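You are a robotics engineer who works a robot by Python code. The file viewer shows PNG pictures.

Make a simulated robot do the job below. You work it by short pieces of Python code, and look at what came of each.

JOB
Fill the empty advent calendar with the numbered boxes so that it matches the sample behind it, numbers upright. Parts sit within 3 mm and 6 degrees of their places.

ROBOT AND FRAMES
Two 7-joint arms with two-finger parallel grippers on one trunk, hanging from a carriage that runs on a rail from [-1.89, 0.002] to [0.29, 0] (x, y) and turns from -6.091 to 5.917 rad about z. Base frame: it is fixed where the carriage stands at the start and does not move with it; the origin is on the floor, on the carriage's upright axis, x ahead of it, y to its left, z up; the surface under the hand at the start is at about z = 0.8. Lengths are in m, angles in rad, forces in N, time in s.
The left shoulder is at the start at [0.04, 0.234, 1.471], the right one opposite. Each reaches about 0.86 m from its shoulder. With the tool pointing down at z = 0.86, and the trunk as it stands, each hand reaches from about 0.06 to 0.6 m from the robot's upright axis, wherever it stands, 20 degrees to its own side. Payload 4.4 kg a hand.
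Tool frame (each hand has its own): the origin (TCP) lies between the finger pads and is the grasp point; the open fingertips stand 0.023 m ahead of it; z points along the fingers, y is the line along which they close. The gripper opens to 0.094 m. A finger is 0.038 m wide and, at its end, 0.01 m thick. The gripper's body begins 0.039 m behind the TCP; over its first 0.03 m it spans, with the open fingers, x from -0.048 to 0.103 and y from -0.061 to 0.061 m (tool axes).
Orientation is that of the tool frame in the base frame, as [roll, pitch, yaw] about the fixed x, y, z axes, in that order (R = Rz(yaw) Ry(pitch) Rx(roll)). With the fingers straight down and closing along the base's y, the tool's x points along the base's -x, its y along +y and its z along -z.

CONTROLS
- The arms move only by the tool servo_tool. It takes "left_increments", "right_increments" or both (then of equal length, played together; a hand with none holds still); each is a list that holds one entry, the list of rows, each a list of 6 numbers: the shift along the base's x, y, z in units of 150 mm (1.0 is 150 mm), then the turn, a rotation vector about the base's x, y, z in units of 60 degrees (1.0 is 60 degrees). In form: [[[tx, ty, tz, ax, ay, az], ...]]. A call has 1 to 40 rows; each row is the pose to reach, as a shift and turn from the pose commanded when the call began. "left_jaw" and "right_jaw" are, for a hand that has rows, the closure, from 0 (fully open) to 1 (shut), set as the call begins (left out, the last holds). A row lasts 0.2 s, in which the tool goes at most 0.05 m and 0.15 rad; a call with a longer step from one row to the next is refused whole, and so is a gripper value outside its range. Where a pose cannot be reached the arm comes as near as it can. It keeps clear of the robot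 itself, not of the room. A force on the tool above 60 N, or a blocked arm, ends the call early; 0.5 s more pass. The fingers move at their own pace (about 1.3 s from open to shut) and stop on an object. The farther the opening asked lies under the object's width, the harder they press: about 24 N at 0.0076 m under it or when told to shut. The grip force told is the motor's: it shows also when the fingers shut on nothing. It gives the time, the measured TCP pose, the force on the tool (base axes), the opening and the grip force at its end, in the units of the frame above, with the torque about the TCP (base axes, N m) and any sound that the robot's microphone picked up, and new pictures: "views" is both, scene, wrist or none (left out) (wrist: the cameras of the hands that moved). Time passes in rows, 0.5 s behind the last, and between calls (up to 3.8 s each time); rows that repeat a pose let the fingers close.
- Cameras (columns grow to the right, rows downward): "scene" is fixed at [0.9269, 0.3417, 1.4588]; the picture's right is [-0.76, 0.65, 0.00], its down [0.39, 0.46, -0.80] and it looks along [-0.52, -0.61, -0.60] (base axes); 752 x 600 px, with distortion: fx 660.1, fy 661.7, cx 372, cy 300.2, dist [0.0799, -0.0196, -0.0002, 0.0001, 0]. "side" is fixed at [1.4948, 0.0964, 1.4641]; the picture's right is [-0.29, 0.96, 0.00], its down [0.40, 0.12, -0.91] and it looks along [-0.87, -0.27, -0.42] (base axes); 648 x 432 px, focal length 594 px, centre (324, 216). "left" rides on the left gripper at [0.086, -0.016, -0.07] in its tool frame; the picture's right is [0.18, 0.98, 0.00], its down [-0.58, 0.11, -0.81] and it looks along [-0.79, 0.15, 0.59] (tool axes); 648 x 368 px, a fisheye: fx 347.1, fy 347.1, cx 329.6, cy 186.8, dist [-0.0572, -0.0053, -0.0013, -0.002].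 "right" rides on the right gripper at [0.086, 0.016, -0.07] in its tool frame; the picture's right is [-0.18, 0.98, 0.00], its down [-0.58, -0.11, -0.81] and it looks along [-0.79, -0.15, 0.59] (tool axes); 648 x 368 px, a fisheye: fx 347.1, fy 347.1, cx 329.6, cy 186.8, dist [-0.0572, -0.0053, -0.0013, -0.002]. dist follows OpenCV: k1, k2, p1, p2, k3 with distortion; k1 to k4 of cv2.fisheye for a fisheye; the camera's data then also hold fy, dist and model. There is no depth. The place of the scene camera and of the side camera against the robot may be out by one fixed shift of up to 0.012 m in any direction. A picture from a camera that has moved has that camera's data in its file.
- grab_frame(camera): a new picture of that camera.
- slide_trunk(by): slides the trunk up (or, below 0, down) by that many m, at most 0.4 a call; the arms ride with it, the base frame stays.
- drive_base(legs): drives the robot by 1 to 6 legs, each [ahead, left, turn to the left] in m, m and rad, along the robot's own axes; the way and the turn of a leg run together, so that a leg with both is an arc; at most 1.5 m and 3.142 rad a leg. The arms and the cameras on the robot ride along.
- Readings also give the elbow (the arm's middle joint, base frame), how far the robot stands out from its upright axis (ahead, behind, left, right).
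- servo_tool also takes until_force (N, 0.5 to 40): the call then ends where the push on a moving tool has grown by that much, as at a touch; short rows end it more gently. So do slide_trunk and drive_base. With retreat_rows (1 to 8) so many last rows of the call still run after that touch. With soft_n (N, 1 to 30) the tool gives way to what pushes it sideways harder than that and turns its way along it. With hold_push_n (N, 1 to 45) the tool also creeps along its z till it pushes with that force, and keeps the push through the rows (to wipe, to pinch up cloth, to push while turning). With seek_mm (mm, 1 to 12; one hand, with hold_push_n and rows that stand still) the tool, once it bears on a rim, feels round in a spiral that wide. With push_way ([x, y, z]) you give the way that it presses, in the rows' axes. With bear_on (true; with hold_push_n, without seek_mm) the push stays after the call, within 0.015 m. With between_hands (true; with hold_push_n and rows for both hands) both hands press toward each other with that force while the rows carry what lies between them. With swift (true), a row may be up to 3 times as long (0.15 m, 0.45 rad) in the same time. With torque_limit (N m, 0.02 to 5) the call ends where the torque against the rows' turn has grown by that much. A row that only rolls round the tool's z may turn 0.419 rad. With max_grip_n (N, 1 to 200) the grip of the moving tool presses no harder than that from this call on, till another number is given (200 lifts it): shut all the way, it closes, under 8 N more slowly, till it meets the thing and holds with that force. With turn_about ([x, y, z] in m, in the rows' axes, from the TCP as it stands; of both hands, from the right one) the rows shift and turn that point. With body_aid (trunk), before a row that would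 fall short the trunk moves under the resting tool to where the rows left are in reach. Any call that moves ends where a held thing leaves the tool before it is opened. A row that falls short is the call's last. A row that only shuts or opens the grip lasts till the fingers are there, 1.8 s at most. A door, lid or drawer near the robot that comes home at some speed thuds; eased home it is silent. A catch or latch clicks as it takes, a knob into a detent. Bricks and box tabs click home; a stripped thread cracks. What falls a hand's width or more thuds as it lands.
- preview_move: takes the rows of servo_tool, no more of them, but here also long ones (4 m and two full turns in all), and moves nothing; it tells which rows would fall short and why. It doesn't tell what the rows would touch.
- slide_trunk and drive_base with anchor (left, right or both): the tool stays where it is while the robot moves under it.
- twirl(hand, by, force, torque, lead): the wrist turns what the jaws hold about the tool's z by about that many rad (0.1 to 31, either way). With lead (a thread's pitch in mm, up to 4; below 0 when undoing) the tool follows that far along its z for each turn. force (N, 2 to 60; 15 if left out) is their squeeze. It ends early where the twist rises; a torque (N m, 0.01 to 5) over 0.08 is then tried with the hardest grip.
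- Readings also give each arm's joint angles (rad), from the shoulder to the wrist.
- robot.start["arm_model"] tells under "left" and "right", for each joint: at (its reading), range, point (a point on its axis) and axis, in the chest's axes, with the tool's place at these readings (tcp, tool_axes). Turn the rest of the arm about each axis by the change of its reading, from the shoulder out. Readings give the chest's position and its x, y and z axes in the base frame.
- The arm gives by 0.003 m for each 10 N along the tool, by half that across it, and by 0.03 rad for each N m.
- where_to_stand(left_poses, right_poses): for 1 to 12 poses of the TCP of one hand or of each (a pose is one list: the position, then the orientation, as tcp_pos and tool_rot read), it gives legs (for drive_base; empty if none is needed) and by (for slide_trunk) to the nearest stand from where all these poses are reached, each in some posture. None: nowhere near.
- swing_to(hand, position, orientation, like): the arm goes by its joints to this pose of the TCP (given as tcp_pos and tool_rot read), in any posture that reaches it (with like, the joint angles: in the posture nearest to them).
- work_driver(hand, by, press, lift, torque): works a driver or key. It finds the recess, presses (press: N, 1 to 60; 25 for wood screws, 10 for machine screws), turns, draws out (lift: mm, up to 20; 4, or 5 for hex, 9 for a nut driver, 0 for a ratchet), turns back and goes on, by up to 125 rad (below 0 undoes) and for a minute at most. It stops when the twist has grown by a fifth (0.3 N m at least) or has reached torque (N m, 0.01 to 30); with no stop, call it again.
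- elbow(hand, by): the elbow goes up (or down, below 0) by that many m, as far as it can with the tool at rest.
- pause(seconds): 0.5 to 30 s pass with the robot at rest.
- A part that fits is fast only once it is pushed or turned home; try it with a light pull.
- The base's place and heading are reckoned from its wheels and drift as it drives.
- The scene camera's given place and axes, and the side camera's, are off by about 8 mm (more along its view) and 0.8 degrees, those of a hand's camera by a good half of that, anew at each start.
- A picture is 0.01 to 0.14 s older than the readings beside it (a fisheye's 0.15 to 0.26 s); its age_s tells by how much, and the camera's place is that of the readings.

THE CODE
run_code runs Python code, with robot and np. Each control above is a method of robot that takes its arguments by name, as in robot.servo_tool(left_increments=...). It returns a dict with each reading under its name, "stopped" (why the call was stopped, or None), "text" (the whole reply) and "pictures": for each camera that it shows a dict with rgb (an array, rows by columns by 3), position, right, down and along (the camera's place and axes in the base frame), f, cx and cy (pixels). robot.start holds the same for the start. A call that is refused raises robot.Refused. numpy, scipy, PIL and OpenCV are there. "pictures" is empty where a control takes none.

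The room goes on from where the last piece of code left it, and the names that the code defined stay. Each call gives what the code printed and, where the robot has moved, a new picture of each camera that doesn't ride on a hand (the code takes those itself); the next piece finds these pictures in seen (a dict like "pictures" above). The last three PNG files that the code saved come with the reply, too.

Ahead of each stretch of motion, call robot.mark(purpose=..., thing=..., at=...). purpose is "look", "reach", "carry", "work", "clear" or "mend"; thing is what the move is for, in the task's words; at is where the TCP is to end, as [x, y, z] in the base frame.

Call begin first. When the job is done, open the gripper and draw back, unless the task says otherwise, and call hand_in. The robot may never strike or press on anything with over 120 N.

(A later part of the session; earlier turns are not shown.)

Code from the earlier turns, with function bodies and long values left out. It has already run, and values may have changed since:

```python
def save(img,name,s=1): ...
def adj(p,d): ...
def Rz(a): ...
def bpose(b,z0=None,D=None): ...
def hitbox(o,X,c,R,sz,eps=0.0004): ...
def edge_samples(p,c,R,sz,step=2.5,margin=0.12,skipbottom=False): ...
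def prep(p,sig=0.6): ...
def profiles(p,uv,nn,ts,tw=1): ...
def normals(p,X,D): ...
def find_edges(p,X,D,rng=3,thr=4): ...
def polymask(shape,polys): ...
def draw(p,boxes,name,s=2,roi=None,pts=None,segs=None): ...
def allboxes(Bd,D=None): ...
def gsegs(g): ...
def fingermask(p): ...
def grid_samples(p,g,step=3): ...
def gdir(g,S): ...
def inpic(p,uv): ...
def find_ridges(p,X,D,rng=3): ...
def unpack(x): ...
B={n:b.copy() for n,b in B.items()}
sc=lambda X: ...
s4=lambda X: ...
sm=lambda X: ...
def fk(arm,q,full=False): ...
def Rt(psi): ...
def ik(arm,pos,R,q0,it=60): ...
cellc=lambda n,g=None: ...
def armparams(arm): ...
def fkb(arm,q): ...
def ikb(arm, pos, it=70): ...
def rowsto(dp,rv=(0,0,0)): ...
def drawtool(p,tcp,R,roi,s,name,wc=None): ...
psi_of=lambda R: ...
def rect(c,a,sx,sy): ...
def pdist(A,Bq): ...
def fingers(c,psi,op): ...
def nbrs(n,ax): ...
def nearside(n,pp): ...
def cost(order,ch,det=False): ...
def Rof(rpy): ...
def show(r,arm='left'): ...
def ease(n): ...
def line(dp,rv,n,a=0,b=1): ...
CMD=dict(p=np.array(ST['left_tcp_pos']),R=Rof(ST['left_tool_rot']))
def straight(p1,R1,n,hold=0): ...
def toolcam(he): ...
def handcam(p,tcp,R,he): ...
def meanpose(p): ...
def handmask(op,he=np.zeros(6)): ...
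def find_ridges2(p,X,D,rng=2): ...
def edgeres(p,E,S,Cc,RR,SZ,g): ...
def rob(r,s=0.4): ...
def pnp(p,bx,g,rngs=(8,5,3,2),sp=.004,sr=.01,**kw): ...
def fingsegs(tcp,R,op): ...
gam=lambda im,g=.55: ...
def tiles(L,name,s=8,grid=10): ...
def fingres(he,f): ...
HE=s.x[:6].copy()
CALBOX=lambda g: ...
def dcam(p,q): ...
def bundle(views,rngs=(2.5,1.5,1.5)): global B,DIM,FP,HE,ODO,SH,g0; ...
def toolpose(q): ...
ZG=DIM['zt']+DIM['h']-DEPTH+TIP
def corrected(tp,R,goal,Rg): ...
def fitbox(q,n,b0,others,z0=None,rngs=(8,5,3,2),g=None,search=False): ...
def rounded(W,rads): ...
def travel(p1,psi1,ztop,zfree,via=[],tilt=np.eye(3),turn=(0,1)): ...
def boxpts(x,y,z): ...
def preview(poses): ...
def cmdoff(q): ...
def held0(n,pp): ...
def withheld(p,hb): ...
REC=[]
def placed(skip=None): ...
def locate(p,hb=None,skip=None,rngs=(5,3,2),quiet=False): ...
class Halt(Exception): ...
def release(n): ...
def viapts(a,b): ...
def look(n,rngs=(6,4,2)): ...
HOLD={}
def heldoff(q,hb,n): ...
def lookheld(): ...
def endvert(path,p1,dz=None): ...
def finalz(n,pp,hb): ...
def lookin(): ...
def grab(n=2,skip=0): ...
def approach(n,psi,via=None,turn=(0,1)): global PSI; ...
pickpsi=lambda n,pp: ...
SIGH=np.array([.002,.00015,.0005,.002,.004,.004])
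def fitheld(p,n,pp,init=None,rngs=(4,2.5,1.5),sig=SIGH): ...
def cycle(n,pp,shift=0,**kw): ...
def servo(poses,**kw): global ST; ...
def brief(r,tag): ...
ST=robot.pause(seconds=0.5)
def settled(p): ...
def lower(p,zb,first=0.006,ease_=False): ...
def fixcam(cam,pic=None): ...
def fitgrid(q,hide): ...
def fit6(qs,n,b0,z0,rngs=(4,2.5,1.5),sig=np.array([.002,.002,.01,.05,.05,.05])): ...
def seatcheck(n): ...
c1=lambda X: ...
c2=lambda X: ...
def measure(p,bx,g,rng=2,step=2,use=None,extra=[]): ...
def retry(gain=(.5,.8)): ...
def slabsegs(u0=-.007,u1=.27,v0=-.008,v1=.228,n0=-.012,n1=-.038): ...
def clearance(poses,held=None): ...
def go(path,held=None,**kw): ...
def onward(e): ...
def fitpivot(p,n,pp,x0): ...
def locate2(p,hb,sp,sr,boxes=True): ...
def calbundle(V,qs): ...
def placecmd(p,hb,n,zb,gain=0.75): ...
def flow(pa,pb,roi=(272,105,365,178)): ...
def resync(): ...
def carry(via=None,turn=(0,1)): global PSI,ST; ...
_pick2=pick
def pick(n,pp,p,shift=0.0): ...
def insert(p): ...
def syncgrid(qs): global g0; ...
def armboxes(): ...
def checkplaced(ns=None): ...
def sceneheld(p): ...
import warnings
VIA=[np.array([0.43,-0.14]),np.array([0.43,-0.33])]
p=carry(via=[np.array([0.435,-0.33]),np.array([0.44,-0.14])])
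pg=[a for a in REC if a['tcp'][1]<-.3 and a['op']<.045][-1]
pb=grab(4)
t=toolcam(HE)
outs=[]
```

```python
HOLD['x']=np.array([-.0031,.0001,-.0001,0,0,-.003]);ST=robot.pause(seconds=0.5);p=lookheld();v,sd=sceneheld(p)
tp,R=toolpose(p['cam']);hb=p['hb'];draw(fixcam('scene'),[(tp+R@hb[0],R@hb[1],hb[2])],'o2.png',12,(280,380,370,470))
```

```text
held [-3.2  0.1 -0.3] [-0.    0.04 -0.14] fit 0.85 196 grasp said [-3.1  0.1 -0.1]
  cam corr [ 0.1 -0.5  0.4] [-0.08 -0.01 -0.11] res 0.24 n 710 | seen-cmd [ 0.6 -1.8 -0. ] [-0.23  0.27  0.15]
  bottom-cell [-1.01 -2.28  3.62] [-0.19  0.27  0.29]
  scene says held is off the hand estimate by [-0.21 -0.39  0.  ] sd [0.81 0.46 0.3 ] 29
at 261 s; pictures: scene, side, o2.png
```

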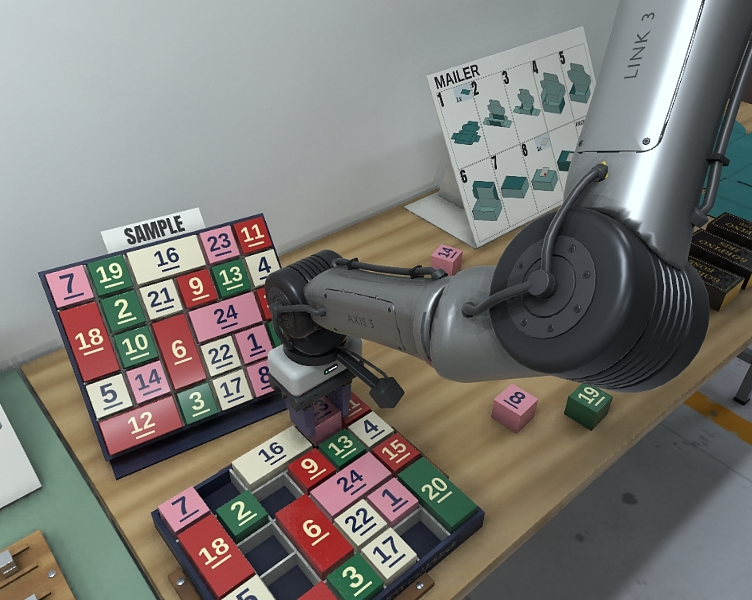

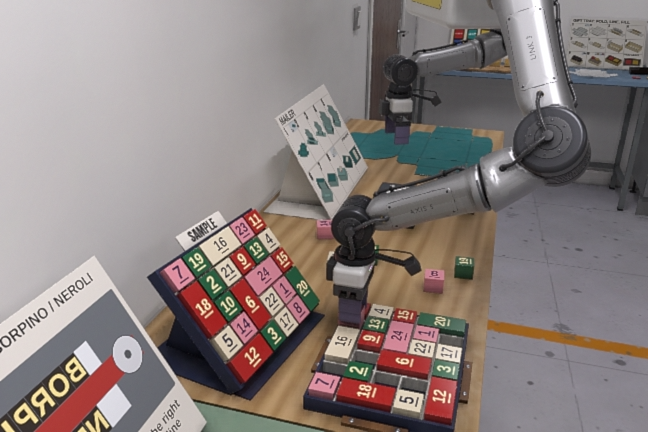

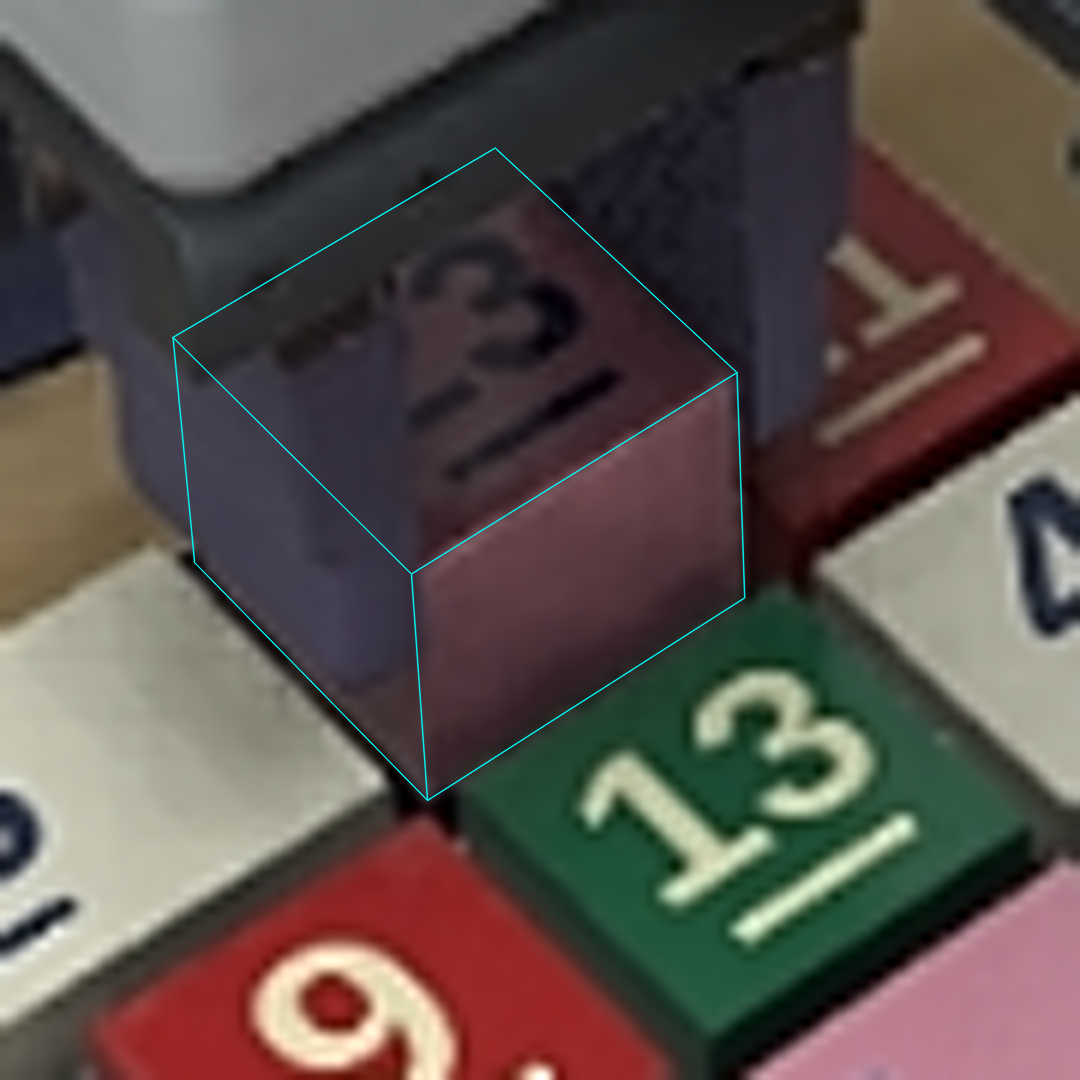

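```python
def pick(n,pp,p,shift=0.0):
    _pick2(n,pp,p,shift);pg=REC[-1];x=HOLD['x'];cands=[];sig=np.array([.002,.00015,.0002 if pg['res'][1]>150 else .0005,.002,.002,.004])
    for dx in(-.002,0,.002):
        x2,hb,fr,k,E,sd=fitheld(pg,n,pp,init=x+[dx,0,0,0,0,0],rngs=(5,3,1.5),sig=sig);cands.append((fr*k,x2))
    cands.sort(key=lambda c:-c[0]);print('  in hand',[(int(c[0]),(c[1][[0,2]]*1e3).round(1).tolist()) for c in cands]);HOLD['x']=cands[0][1]
    HOLD['dz']=CMD['p'][2]-(ZG+HOLD['x'][2])-.0003
insert(p);release(23);ps=seatcheck(23)
p=cycle(10,-90);save(p['img'],'o1.png');v,sd=sceneheld(p)
```

```text
down t 261.8  tcp [0.6168, -0.1122, 0.874] F [0.3, -0.6, -0.4] open 0.0386 13.8 q [-0.1, 0.8, -0.5, 1.6, 0.6, -1.2, -0.0] 
  held [-3.3  0.1 -0.3] [-0.01  0.03 -0.15] fit 0.66 186 grasp said [-3.1  0.1 -0.1]
  cam corr [ 0.3 -0.4  0.4] [-0.13 -0.09 -0.19] res 0.25 n 716 | seen-cmd [ 1.1 -2.2  1. ] [ 0.07  0.06 -0.13]
  bottom-cell [ 0.43 -0.58  3.53] [ 0.18 -0.06 -0.21]
down t 262.8  tcp [0.6175, -0.1097, 0.8614] F [0.5, 0.8, 0.3] open 0.0386 13.0 q [-0.1, 0.7, -0.5, 1.6, 0.6, -1.1, -0.0] 
  cam corr [0.9 1.6 3.1] [ 0.37  0.21 -0.65] res 0.48 n 443 | seen-cmd [0.5 0.9 1.8] [ 0.67  0.35 -0.75]
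  in cell: bottom-cell [-0.78  3.36 -6.6 ] [ 0.71  0.25 -0.67]
  planned depth -8.3 reached -9.0
Traceback (most recent call last):
  File "code74", line 8, in <module>
    insert(p);release(23);ps=seatcheck(23)
    ~~~~~~^^^
  File "code66", line 30, in insert
    if zs>zb-g0[2]+.003 or np.abs(e[:2]).max()>.002:save(gam(p2['rgb'],.7),'bad.png',2);raise Halt('not in')
                                                                                        ^^^^^^^^^^^^^^^^^^^^
Halt: not in
at 263 s; pictures: scene, side, bad.png
```

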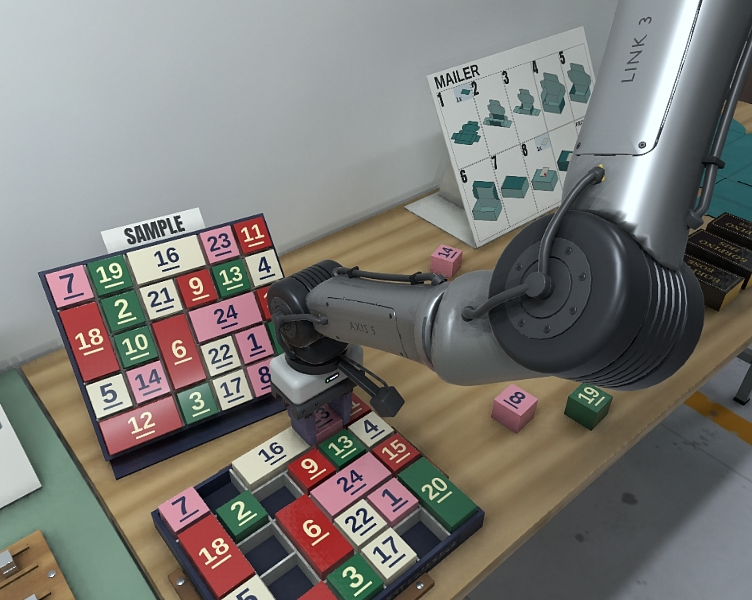

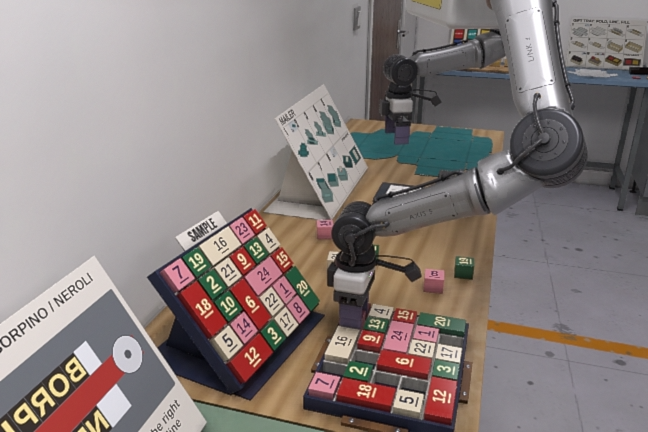

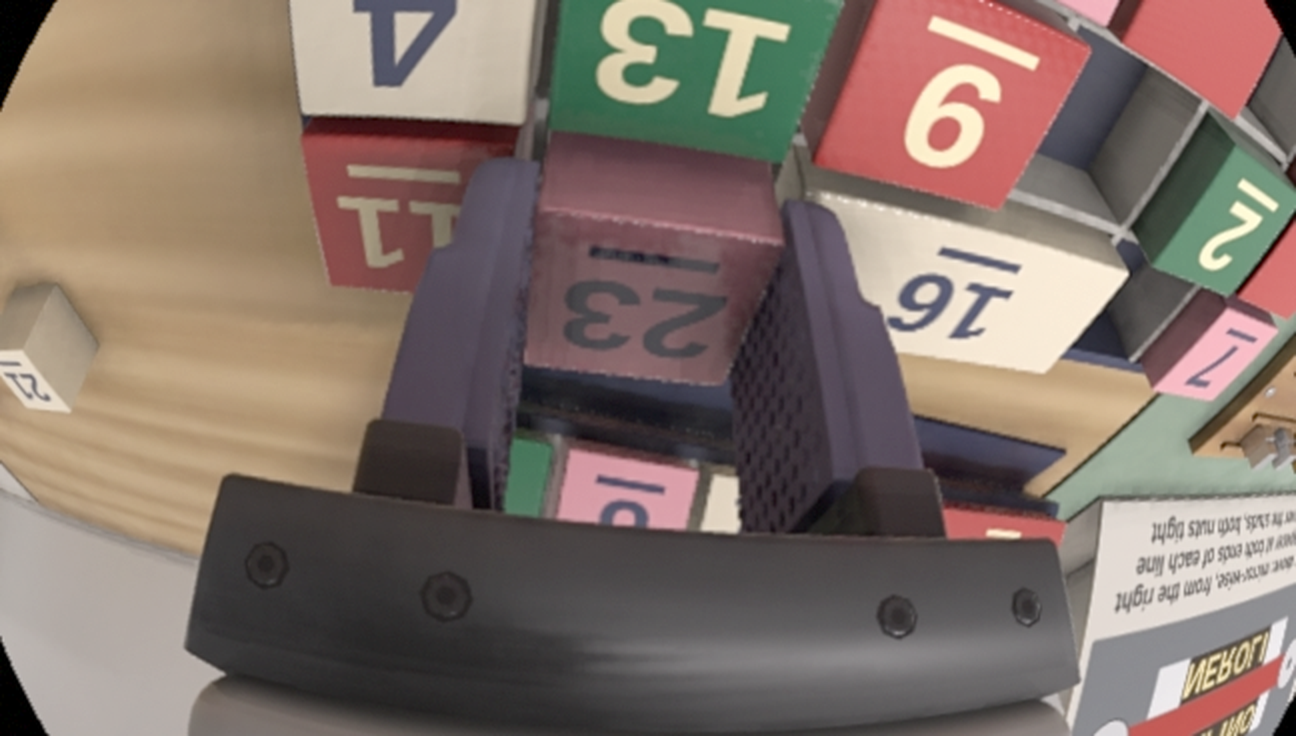

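```python
_loc=locate
def locate(p,hb=None,skip=None,rngs=(5,3,2),quiet=False):
    q=_loc(p,hb,skip,rngs,quiet)
    if p['res'][1]>100 and p['res'][0]>.33:
        REC.pop();q=_loc(p,hb,skip,(10,7,5,3,2),quiet)
    return q
p2,e=lookin()
if np.abs(e[:2]).max()<.0015:
    release(23);ps=seatcheck(23)
    p=cycle(10,-90);save(p['img'],'o1.png');v,sd=sceneheld(p)
```

```text
cam corr [0.6 2.  2.9] [ 0.15  0.08 -0.67] res 0.41 n 432 | seen-cmd [0.4 1.  1.9] [ 0.45  0.22 -0.77]
  cam corr [-0.1 -1.6  2.7] [-0.15 -0.05 -0.17] res 0.25 n 755 | seen-cmd [ 0.6 -2.9  2.2] [ 0.15  0.09 -0.27]
  in cell: bottom-cell [-0.46 -0.79 -6.09] [ 0.18 -0.01 -0.19]
open t 264.0  tcp [0.6167, -0.1112, 0.8633] F [1.3, 0.5, 0.6] open 0.0535 0.1 q [-0.1, 0.7, -0.5, 1.6, 0.6, -1.1, -0.0] 
  seated? 23 [-0.4  0.2 -0.6] [-0.   0.  -0.3] fit 0.95 183
over 10 (12) t 266.8  tcp [0.3226, -0.149, 0.8757] F [-1.1, 0.1, -0.8] open 0.0535 0.0 q [-0.2, 0.3, -0.8, 1.8, 0.1, -1.4, 0.5] 
  cam corr [-1.7 -0.3  0.3] [ 0.16 -0.07 -0.12] res 0.16 n 157 | seen-cmd [-0.4 -3.2 -0.3] [ 0.15 -0.09 -0.11]
  box 10 moved [-0.3 -0.5] -0.0 fit 0.92 254
  calendar shift [-0.02 -0.  ] 0.0 1352 86
  placed 23 [-0.2  0.5] -0.2 fit 1.00 57
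grip t 269.6  tcp [0.3234, -0.1469, 0.8464] F [0.3, 0.2, 0.4] open 0.0387 13.6 q [-0.2, 0.3, -0.8, 1.7, 0.1, -1.4, 0.5] 
  before closing [-0.7 -0.3  1.8] 0.64 gripped: z -0.6 fit [-0.6 -0.  -0.1] [ 0.02 -0.05 -0.3 ] 0.77 n 103
  in hand [(158, [-0.7, -0.0]), (155, [-0.7, -0.0]), (155, [-0.7, -0.0])]
over cell 10 (16) t 273.3  tcp [0.7514, -0.0247, 0.8739] F [0.2, -0.4, -0.6] open 0.0387 13.2 q [-0.2, 1.0, -0.4, 1.4, 0.9, -0.9, -0.3] 
  held [-0.6  0.1  0. ] [ 0.04 -0.06 -0.16] fit 0.91 202 grasp said [-0.7 -0.  -0. ]
  cam corr [-0.4 -0.7  0.6] [ 0.02 -0.04 -0.16] res 0.21 n 940 | seen-cmd [ 1.2 -1.7  0.2] [ 0.03 -0.15 -0.09]
  bottom-cell [0.15 0.23 3.75] [-0.02 -0.12  0.07]
  scene says held is off the hand estimate by [ 0.22 -0.21  0.01] sd [0.59 0.29 0.3 ] 66
at 273 s; pictures: scene, side, o1.png
```

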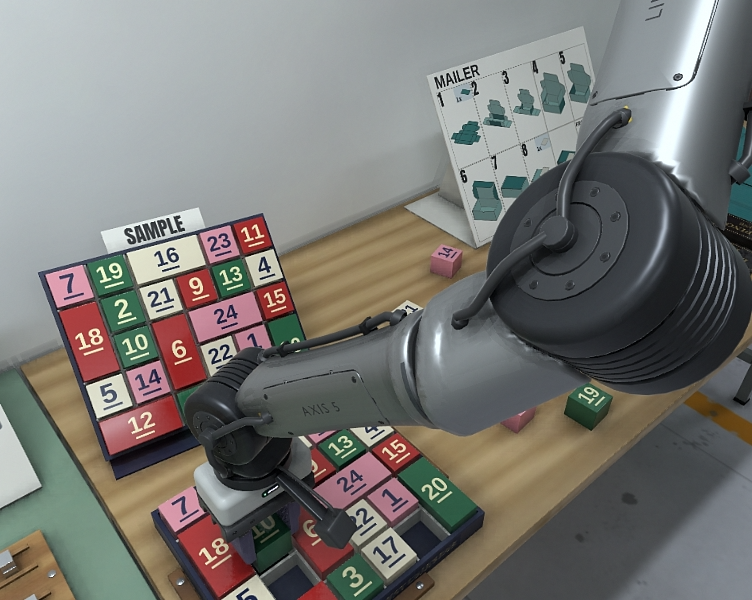

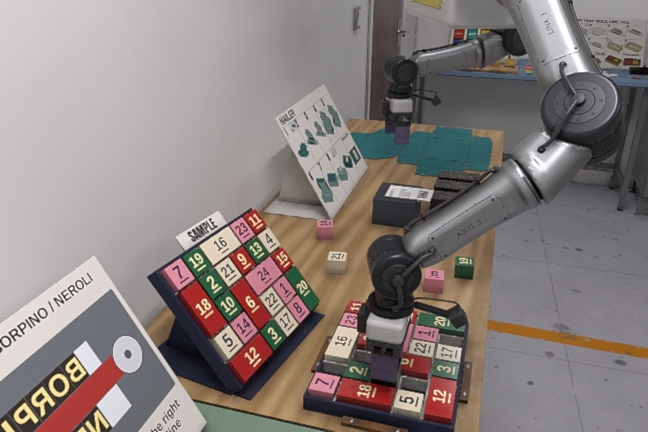

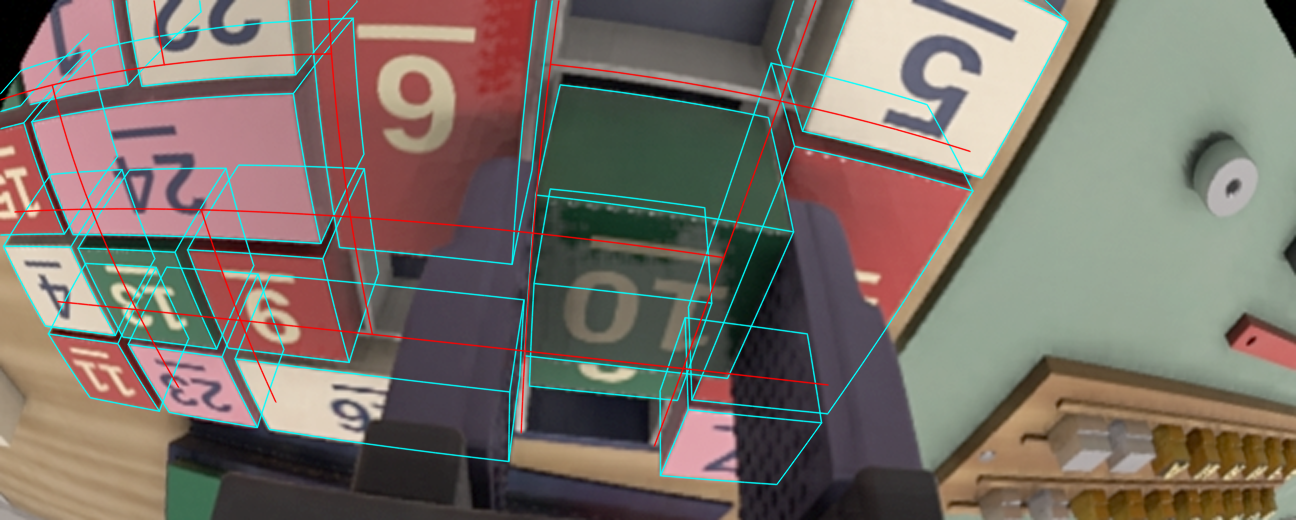

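```python
_look=look
def look(n,rngs=(6,4,2)):
    global ST
    p=grab();q=locate(p,skip=n,quiet=True);REC.pop()
    if p['res'][1]<120:ST=robot.pause(seconds=0.5)     # no landmarks: the picture must be of the settled arm
    return _look(n,rngs)
insert(p);release(10);ps=seatcheck(10)
p=cycle(19,-90);v,sd=sceneheld(p);insert(p);release(19);ps=seatcheck(19)
p=cycle(21,-90);save(p['img'],'o1.png');v,sd=sceneheld(p)
```

```text
down t 274.4  tcp [0.7491, -0.0248, 0.862] F [0.4, 0.4, -1.3] open 0.0387 13.0 q [-0.2, 0.9, -0.4, 1.3, 0.9, -0.9, -0.4] 
  cam corr [-0.2 -0.   0.6] [-0.06  0.06 -0.16] res 0.24 n 958 | seen-cmd [ 0.2 -1.6 -0. ] [-0.03 -0.11 -0.07]
  in cell: bottom-cell [-1.03  0.05 -8.13] [-0.08 -0.02  0.03]
  planned depth -8.6 reached -8.7
open t 275.1  tcp [0.7491, -0.025, 0.862] F [-0.3, 0.9, 0.6] open 0.0535 0.1 q [-0.2, 0.9, -0.4, 1.3, 0.9, -0.9, -0.4] 
  seated? 10 [-1.2  0.2  0.4] [-0.4 -0.1 -0.2] fit 0.90 188
over 19 (15) t 278.4  tcp [0.3197, 0.0658, 0.8768] F [-0.5, -1.1, 0.9] open 0.0535 0.1 q [-0.8, 0.5, -0.6, 2.0, -0.1, -1.1, 0.5] 
  cam corr [ 0.9 -0.5  0.6] [-0.02  0.   -0.18] res 0.22 n 433 | seen-cmd [ 0.  -1.5  0.7] [-0.12 -0.1  -0.31]
  box 19 moved [ 0.4 -0.3] -0.5 fit 0.89 249
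  calendar shift [-0.    0.01] 0.0 1405 60
  placed 10 [-0.9 -0.1] 0.1 fit 0.97 80
grip t 281.4  tcp [0.3222, 0.0644, 0.8468] F [0.2, -0.5, -0.2] open 0.039 14.2 q [-0.7, 0.5, -0.6, 1.9, -0.1, -1.1, 0.5] 
  before closing [ 1.2 -0.4 -0. ] 0.75 gripped: z -0.5 fit [ 0.1  0.2 -0.2] [ 0.   -0.18 -0.16] 0.80 n 362
  in hand [(149, [-0.0, -0.1]), (147, [-0.1, -0.0]), (147, [-0.1, -0.1])]
over cell 19 (17) t 285.2  tcp [0.7495, -0.1149, 0.8754] F [0.4, -0.4, -0.5] open 0.039 13.5 q [0.0, 0.8, -0.4, 1.3, 0.8, -1.1, -0.4] 
  held [-0.3 -0.  -0.2] [ 0.01 -0.29 -0.23] fit 0.89 204 grasp said [-0.   0.2 -0.1]
  cam corr [ 0.3 -0.5  1.1] [ 0.14 -0.07 -0.3 ] res 0.23 n 528 | seen-cmd [ 0.9 -1.5  1.2] [0.2  0.01 0.02]
  bottom-cell [-0.55  0.01  4.77] [-0.09  0.02  0.25]
  held [-0.2  0.1 -0.2] [ 0.01 -0.27 -0.17] fit 0.86 204 grasp said [-0.   0.2 -0.1]
  cam corr [ 0.2 -1.5 -0. ] [ 0.08 -0.09 -0.3 ] res 0.24 n 523 | seen-cmd [ 1.  -2.2  0.3] [ 0.2  -0.02  0.04]
  bottom-cell [-0.3  -0.64  3.91] [-0.08 -0.01  0.21]
  scene says held is off the hand estimate by [-0.52 -1.49  0.01] sd [0.51 0.43 0.3 ] 40
down t 286.7  tcp [0.7489, -0.1139, 0.864] F [-0.1, 0.0, 0.0] open 0.039 13.9 q [0.0, 0.8, -0.4, 1.2, 0.8, -1.1, -0.4] 
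  cam corr [ 2.  -1.9 -0.5] [-0.32  0.6  -0.49] res 0.25 n 441 | seen-cmd [ 0.9 -3.4  1.1] [-0.26  0.56 -0.57]
  in cell: bottom-cell [-0.58 -1.67 -7.37] [-0.5   0.57 -0.57]
  planned depth -8.3 reached -7.9
open t 287.5  tcp [0.7487, -0.1138, 0.8639] F [0.1, -0.5, -0.3] open 0.0538 0.1 q [0.0, 0.8, -0.4, 1.2, 0.8, -1.1, -0.4] 
  seated? 19 [-0.5  0.8 -0.1] [ 0.5  0.  -0.2] fit 0.90 181
over 21 (13) t 290.3  tcp [0.3822, -0.2078, 0.8774] F [-0.8, -0.3, 0.4] open 0.0538 0.1 q [-0.1, 0.3, -0.7, 1.7, 0.2, -1.4, 0.4] 
  cam corr [-2.  -0.6  4.2] [ 0.15 -0.41  0.04] res 0.17 n 129 | seen-cmd [-0.8 -0.8  5. ] [ 0.28 -0.21 -0.05]
  box 21 moved [0.5 0.6] 0.6 fit 0.67 225
  calendar shift [0. 0.] -0.0 1486 52
  placed 19 [-0.5  0.7] -0.2 fit 0.96 67
grip t 293.1  tcp [0.3835, -0.2073, 0.8461] F [-0.5, -0.7, -0.2] open 0.0386 13.1 q [-0.0, 0.3, -0.7, 1.6, 0.2, -1.4, 0.4] 
  before closing [0.6 0.  3. ] 0.65 gripped: z 0.8 fit [ 0.3  0.1 -0.2] [-0.    0.06 -0.22] 0.87 n 121
  in hand [(180, [0.4, -0.3]), (179, [0.4, -0.2]), (179, [0.4, -0.3])]
over cell 21 (14) t 296.4  tcp [0.7071, -0.0701, 0.8741] F [-0.1, 0.5, -0.1] open 0.0385 13.4 q [-0.2, 0.9, -0.4, 1.5, 0.8, -1.0, -0.2] 
  held [ 0.4  0.1 -0.3] [-0.   -0.02 -0.18] fit 0.87 148 grasp said [ 0.4  0.  -0.3]
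  cam corr [ 0.2 -0.8  0.4] [-0.01 -0.02 -0.17] res 0.22 n 962 | seen-cmd [ 1.6 -1.8  0.4] [-0.23  0.18 -0.08]
  bottom-cell [0.4  0.03 3.62] [-0.25  0.17  0.11]
  scene says held is off the hand estimate by [-0.74 -0.57  0.01] sd [0.58 0.37 0.3 ] 39
at 296 s; pictures: scene, side, o1.png
```

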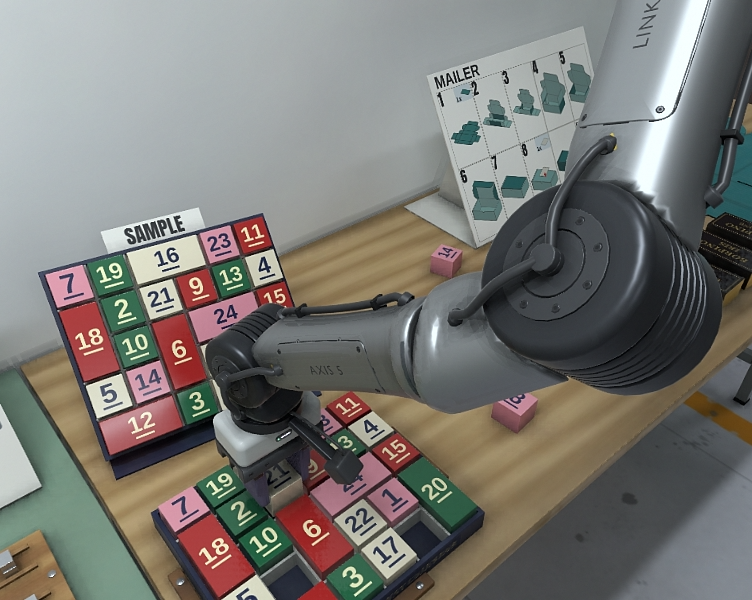

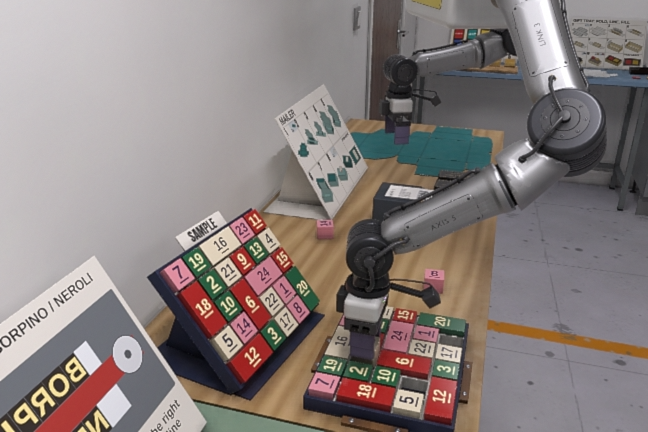

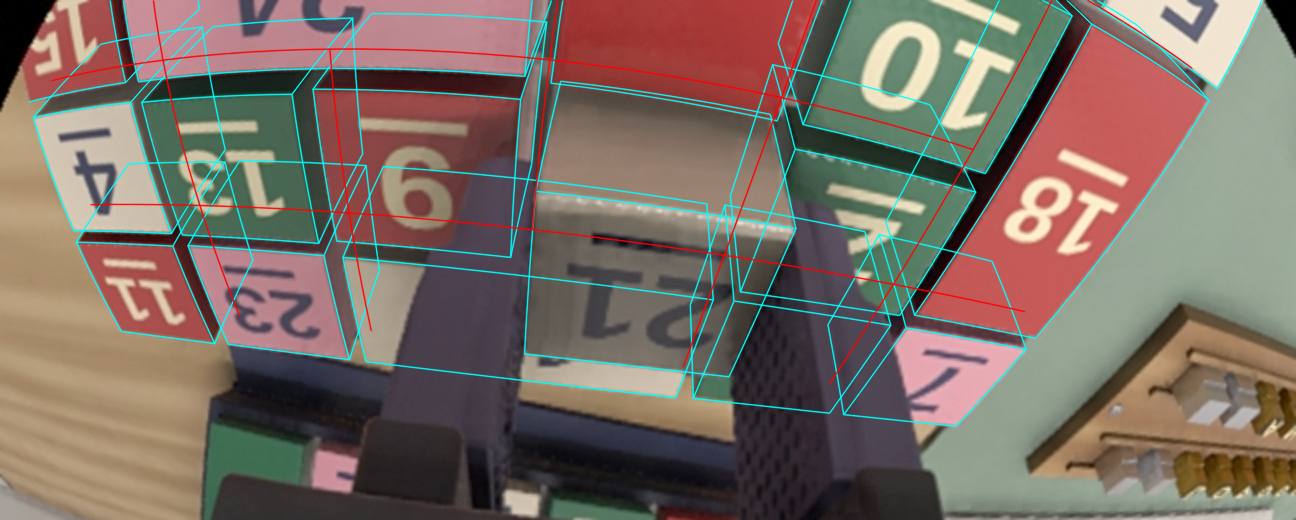

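```python
BIAS=np.array([.00025,0.0001])
insert(p);release(21);ps=seatcheck(21)
p=cycle(14,-90);save(p['img'],'o1.png');v,sd=sceneheld(p)
```

```text
down t 297.3  tcp [0.7062, -0.0708, 0.8632] F [0.1, -1.2, 0.1] open 0.0385 13.1 q [-0.1, 0.8, -0.4, 1.4, 0.8, -1.0, -0.2] 
  cam corr [-0.1 -1.9 -1. ] [-0.    0.38  0.3 ] res 0.53 n 502 | seen-cmd [ 1.9 -3.7 -0.7] [-0.45  0.65  0.51]
  cam corr [ 0.2 -0.   3.4] [ 0.06 -0.03 -0.21] res 0.23 n 1017 | seen-cmd [ 1.9 -1.8  3.7] [-0.38  0.24  0.  ]
  in cell: bottom-cell [ 0.53 -0.1  -4.32] [-0.3   0.17  0.1 ]
  planned depth -8.3 reached -8.0
open t 298.1  tcp [0.7059, -0.0707, 0.863] F [0.7, 0.3, -0.2] open 0.0537 0.2 q [-0.1, 0.8, -0.4, 1.4, 0.8, -1.0, -0.2] 
  seated? 21 [0.  1.2 0.8] [ 0.1 -0.5  1.5] fit 0.85 190
over 14 (17) t 301.8  tcp [0.2291, -0.2838, 0.8774] F [0.9, 0.0, 0.4] open 0.0537 0.0 q [0.0, -0.1, -0.8, 1.4, -0.0, -1.5, 0.7] 
  cam corr [0. 0. 0.] [0. 0. 0.] res nan n 0 | seen-cmd [ 1.3 -1.6  0.9] [-0.21  0.08  0.02]
  box 14 moved [1.7 0.9] 0.4 fit 0.95 253
  calendar shift [-0.  0.] 0.0 1552 29
  placed 21 [0.4 0.4] 0.9 fit 0.97 70
grip t 305.1  tcp [0.2297, -0.2823, 0.8449] F [0.3, 0.3, 0.1] open 0.039 13.3 q [0.0, -0.1, -0.8, 1.3, -0.0, -1.4, 0.7] 
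  before closing [ 0.1 -0.  -0.9] 0.71 gripped: z -0.9 fit [ 0.5  0.  -1.2] [ 0.    0.2  -0.21] 0.65 n 0
  in hand [(138, [0.5, -1.2]), (130, [0.5, -1.2]), (129, [0.5, -1.2])]
over cell 14 (20) t 309.4  tcp [0.7504, 0.0188, 0.8737] F [0.6, 0.2, 0.0] open 0.0389 13.7 q [-0.3, 1.0, -0.4, 1.4, 1.0, -0.8, -0.4] 
  held [ 0.6 -0.  -1.1] [ 0.01  0.13 -0.2 ] fit 0.72 199 grasp said [ 0.5  0.  -1.2]
  cam corr [ 0.6 -1.9 -0.9] [-0.22  0.61 -0.18] res 0.49 n 1036 | seen-cmd [ 0.5 -3.  -1.7] [-0.31  0.94  0.09]
  cam corr [ 0.7 -2.1 -0.9] [-0.25  0.61 -0.27] res 0.52 n 1038 | seen-cmd [ 0.6 -3.3 -1.8] [-0.34  0.94 -0.01]
  bottom-cell [-1.64 -1.57  2.27] [-0.21  0.95  0.2 ]
Traceback (most recent call last):
  File "code77", line 4, in <module>
    p=cycle(14,-90);save(p['img'],'o1.png');v,sd=sceneheld(p)
  File "code37", line 13, in cycle
    p=approach(n,pickpsi(n,pp),**kw);checkplaced();pick(n,pp,p,shift);return carry()
                                                                             ~~~~~^^
  File "code66", line 15, in carry
    p=lookheld()
  File "code31", line 33, in lookheld
    if fr<.5 or p['res'][0]>.45 or np.abs(e[:2]).max()>.005 or np.abs(a).max()>2.5:save(p['img'],'bad.png');raise Halt('poor fit over the cell')
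                                                                                                            ^^^^^^^^^^^^^^^^^^^^^^^^^^^^^^^^^^^^
Halt: poor fit over the cell
at 309 s; pictures: scene, side, bad.png
```

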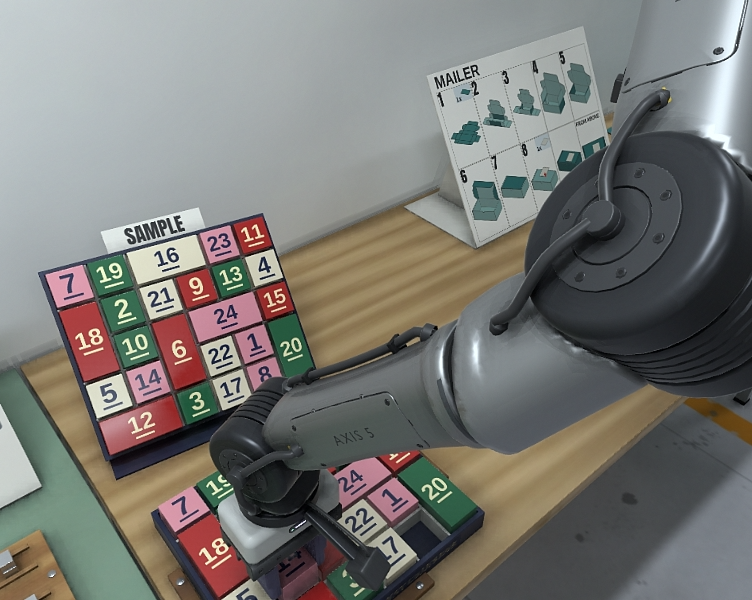

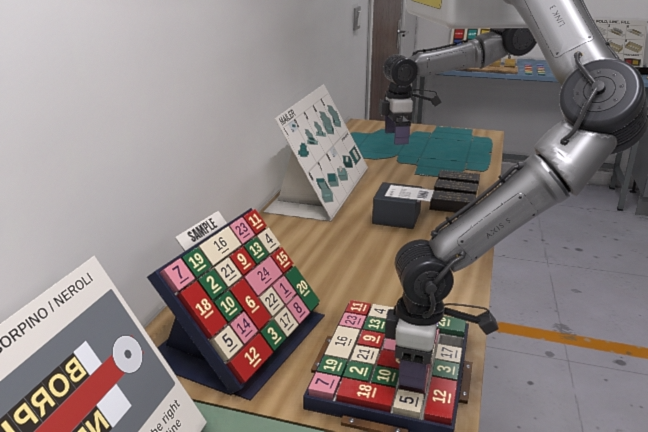

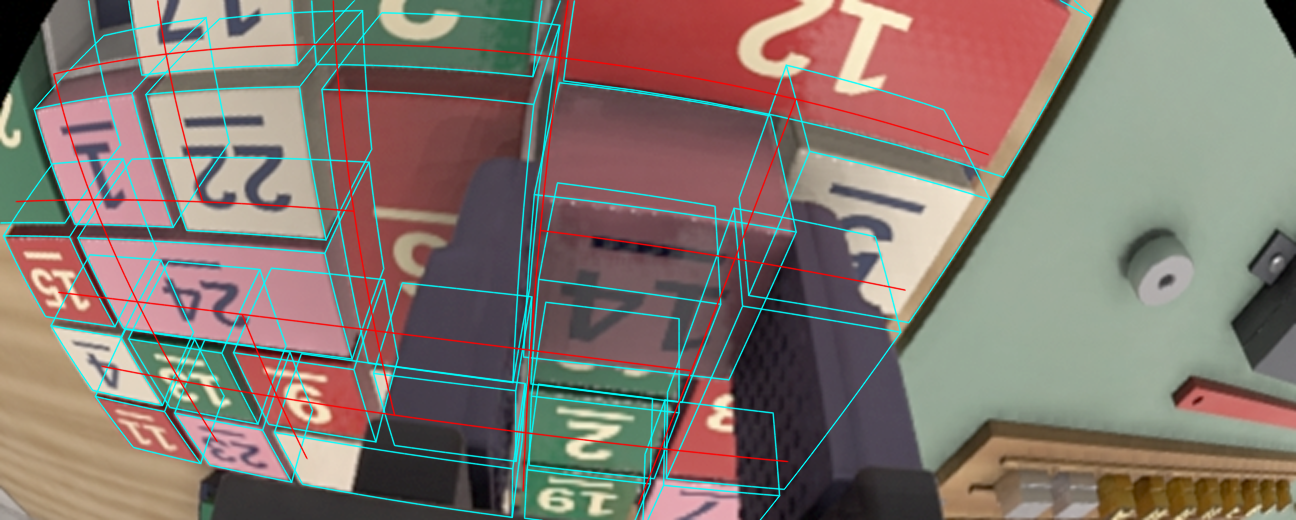

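```python
_pnp=pnp
def pnp(p,bx,g,rngs=(8,5,3,2),sp=.004,sr=.01,**kw):
    best=None
    for dz in(0,.002,.004):
        d0=np.r_[0.0003,-.0008,dz,np.radians([0,0,-.2])];q,d,m,n=_pnp(adj(p,d0),bx,g,rngs,sp,sr,**kw)
        if best is None or m<best[2]-.02:best=(q,d+d0,m,n)
        if n<100 or m<.29:break
    return best
locate=_loc
ST=robot.pause(seconds=0.5);p=lookheld();save(p['img'],'o1.png');v,sd=sceneheld(p)
```

```text
held [ 0.5 -0.  -1.2] [ 0.    0.14 -0.18] fit 0.59 194 grasp said [ 0.5  0.  -1.2]
  cam corr [ 0.8 -0.9  0.1] [ 0.   -0.09 -0.17] res 0.24 n 1102 | seen-cmd [ 1.5 -1.7 -0.8] [-0.09  0.24  0.1 ]
  bottom-cell [-0.1   0.07  3.33] [0.05 0.24 0.28]
  scene says held is off the hand estimate by [ 0.27 -0.43  0.  ] sd [0.77 0.28 0.3 ] 33
at 310 s; pictures: scene, side, o1.png
```

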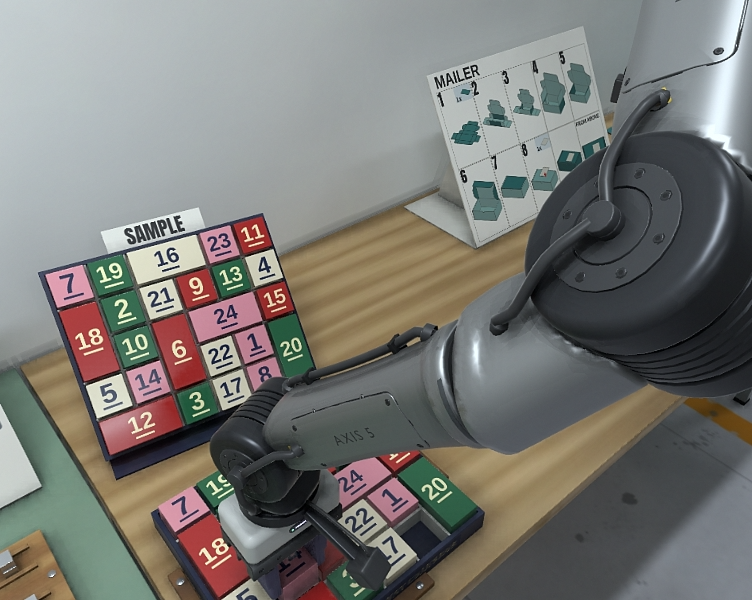

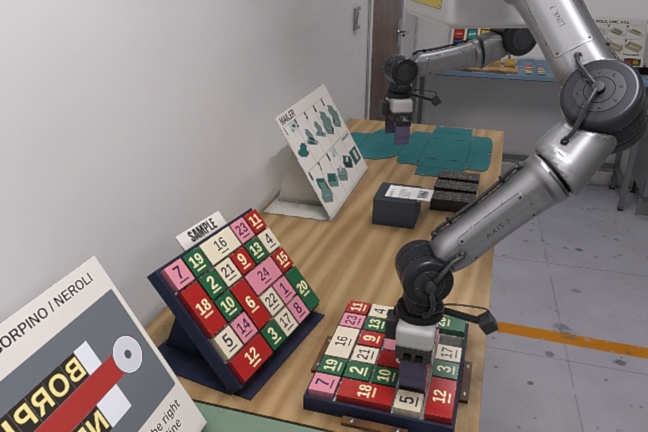

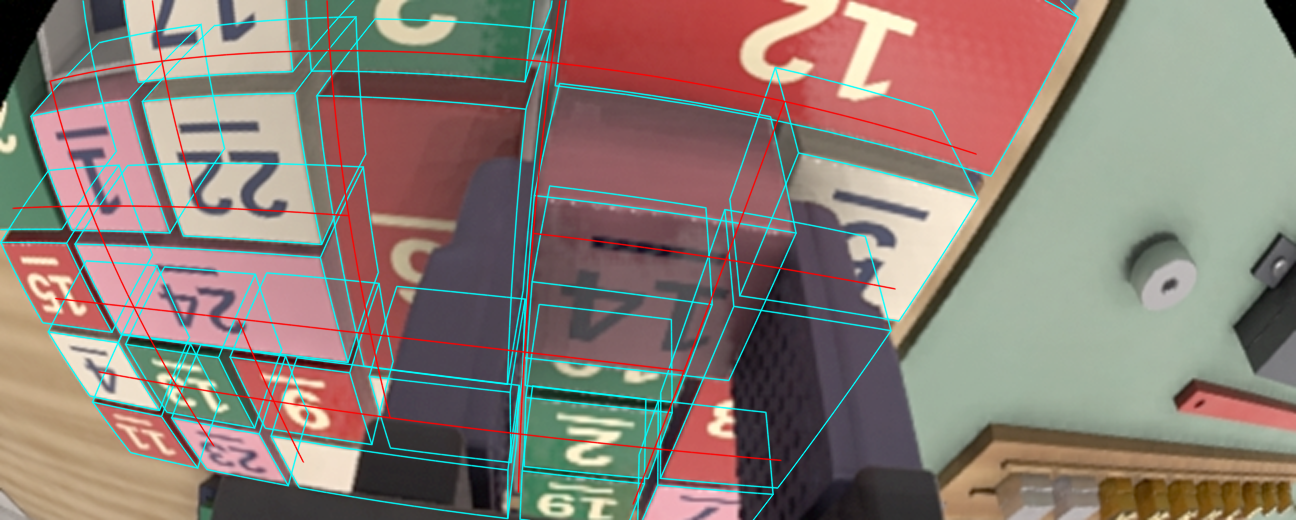

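```python
insert(p);release(14);ps=seatcheck(14)
BIAS=np.array([0,0.])
p=cycle(8,0);save(p['img'],'o1.png');v,sd=sceneheld(p)
```

```text
down t 310.9  tcp [0.7504, 0.0196, 0.863] F [0.4, -0.4, -0.8] open 0.0389 13.2 q [-0.3, 1.0, -0.4, 1.4, 1.0, -0.8, -0.4] 
  cam corr [ 0.7 -0.6  3.4] [ 0.07 -0.   -0.21] res 0.25 n 1110 | seen-cmd [ 1.3 -1.5  2. ] [-0.06  0.37 -0.18]
  in cell: bottom-cell [-0.07  0.32 -4.46] [ 0.06  0.28 -0.22]
  planned depth -7.3 reached -7.4
open t 311.7  tcp [0.7505, 0.0196, 0.8631] F [0.2, -0.1, -0.6] open 0.0538 0.0 q [-0.3, 1.0, -0.4, 1.4, 1.0, -0.8, -0.4] 
  seated? 14 [-0.3  0.8  0.5] [-0.6 -0.2 -0.2] fit 0.99 190
over 8 (13) t 314.5  tcp [0.3978, 0.0086, 0.8766] F [-0.4, 0.6, 0.1] open 0.0538 0.1 q [-0.6, 0.6, -0.6, 2.0, 0.1, -1.2, 0.4] 
  cam corr [-0.1 -0.2  1.3] [ 0.04 -0.01 -0.24] res 0.21 n 620 | seen-cmd [ 0.3 -0.8  1.8] [-0.1  -0.17 -0.07]
  box 8 moved [0.4 0.1] -0.1 fit 0.90 252
  calendar shift [-0.   -0.01] -0.0 1621 1
  placed 14 [-0.1  0.5] -0.2 fit 0.99 74
grip t 317.4  tcp [0.3976, 0.0077, 0.845] F [-0.4, 0.1, 0.6] open 0.0388 13.5 q [-0.6, 0.5, -0.6, 1.9, 0.1, -1.1, 0.4] 
  before closing [ 1.1 -0.2  0.4] 0.91 gripped: z -0.6 fit [-0.3  0.  -0.6] [ 0.   -0.14 -0.2 ] 0.73 n 444
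  in hand [(150, [-0.3, -0.6]), (144, [-0.4, -0.6]), (143, [-0.4, -0.6])]
over cell 8 (17) t 321.1  tcp [0.617, 0.064, 0.8737] F [0.7, -0.4, 0.4] open 0.0388 12.6 q [-0.7, 0.5, 0.2, 1.8, 0.5, -1.1, 1.0] 
  held [-0.3  0.1 -0.6] [-0.02 -0.24 -0.11] fit 0.70 201 grasp said [-0.3  0.  -0.6]
  cam corr [-0.2 -0.1  1.8] [ 0.02  0.05 -0.21] res 0.19 n 967 | seen-cmd [ 1.2 -1.4  1.4] [-0.16  0.05 -0.39]
  bottom-cell [0.27 0.59 5.08] [-0.14 -0.19 -0.29]
  held [-0.4  0.1 -0.6] [-0.01 -0.21 -0.14] fit 0.49 160 grasp said [-0.3  0.  -0.6]
  cam corr [-0.3 -0.3 -0.4] [ 0.01  0.06 -0.23] res 0.19 n 974 | seen-cmd [ 1.1 -1.6 -0.6] [-0.16  0.05 -0.42]
  bottom-cell [0.27 0.42 3.08] [-0.15 -0.16 -0.28]
Traceback (most recent call last):
  File "code79", line 4, in <module>
    p=cycle(8,0);save(p['img'],'o1.png');v,sd=sceneheld(p)
  File "code37", line 13, in cycle
    p=approach(n,pickpsi(n,pp),**kw);checkplaced();pick(n,pp,p,shift);return carry()
                                                                             ~~~~~^^
  File "code66", line 17, in carry
    ST=robot.pause(seconds=0.5);p=lookheld()
                                  ~~~~~~~~^^
  File "code31", line 33, in lookheld
    if fr<.5 or p['res'][0]>.45 or np.abs(e[:2]).max()>.005 or np.abs(a).max()>2.5:save(p['img'],'bad.png');raise Halt('poor fit over the cell')
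                                                                                                            ^^^^^^^^^^^^^^^^^^^^^^^^^^^^^^^^^^^^
Halt: poor fit over the cell
at 322 s; pictures: scene, side, bad.png
```

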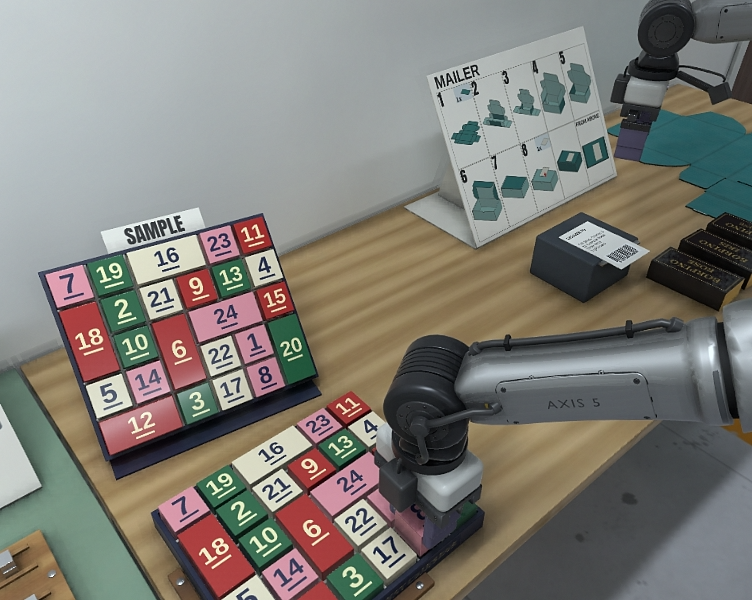

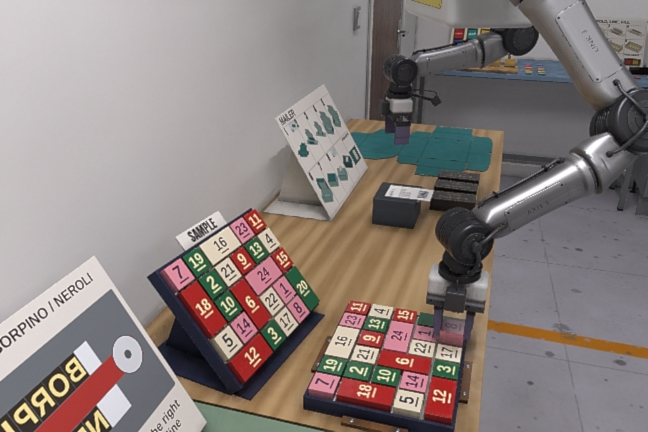

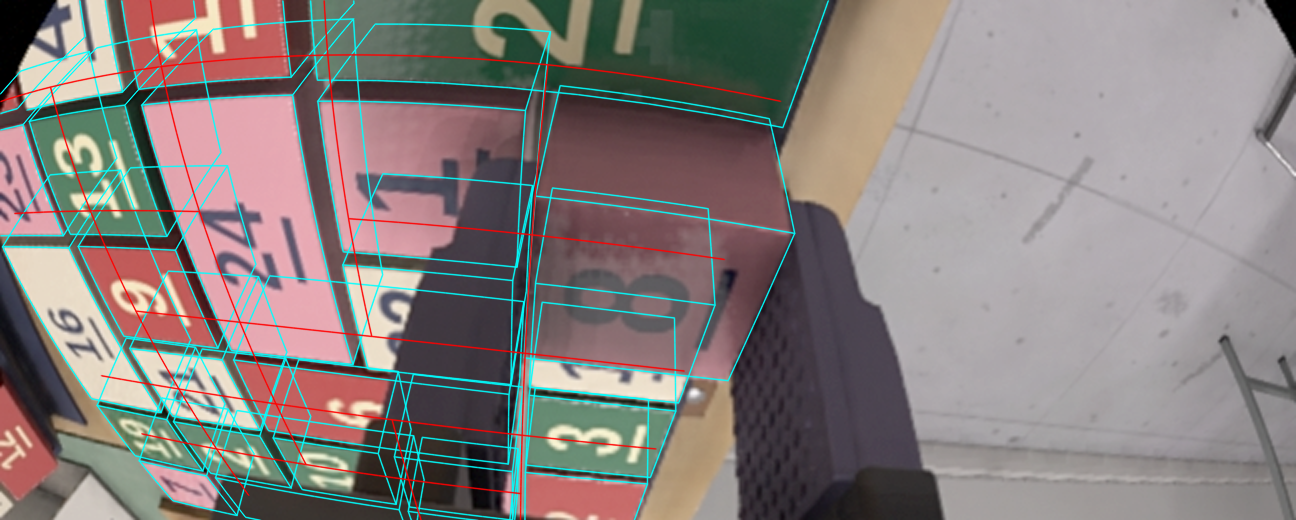

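```python
p=REC[-1];v,sd=sceneheld(p)
insert(p);release(8);ps=seatcheck(8);save(ps['img'],'o1.png')
```

```text
scene says held is off the hand estimate by [ 0.32 -0.47 -0.  ] sd [1.5  1.31 0.3 ] 12
down t 322.6  tcp [0.616, 0.0639, 0.8624] F [0.8, 0.1, -0.3] open 0.0388 12.7 q [-0.7, 0.5, 0.2, 1.7, 0.5, -1.1, 1.0] 
  cam corr [ 0.8 -0.5  1.3] [-0.04 -0.08 -0.24] res 0.26 n 946 | seen-cmd [ 1.2 -1.9  0.9] [-0.28 -0.18 -0.14]
  in cell: bottom-cell [ 0.41 -0.26 -6.48] [-0.21 -0.33  0.23]
  planned depth -7.9 reached -7.9
open t 323.4  tcp [0.6159, 0.0638, 0.8624] F [-0.2, 0.0, 0.0] open 0.0537 0.0 q [-0.7, 0.5, 0.2, 1.7, 0.5, -1.1, 1.0] 
  seated? 8 [ 1.2 -0.3 -1.7] [ 0.1 -1.1  0.9] fit 0.84 186
at 323 s; pictures: scene, side, o1.png
```

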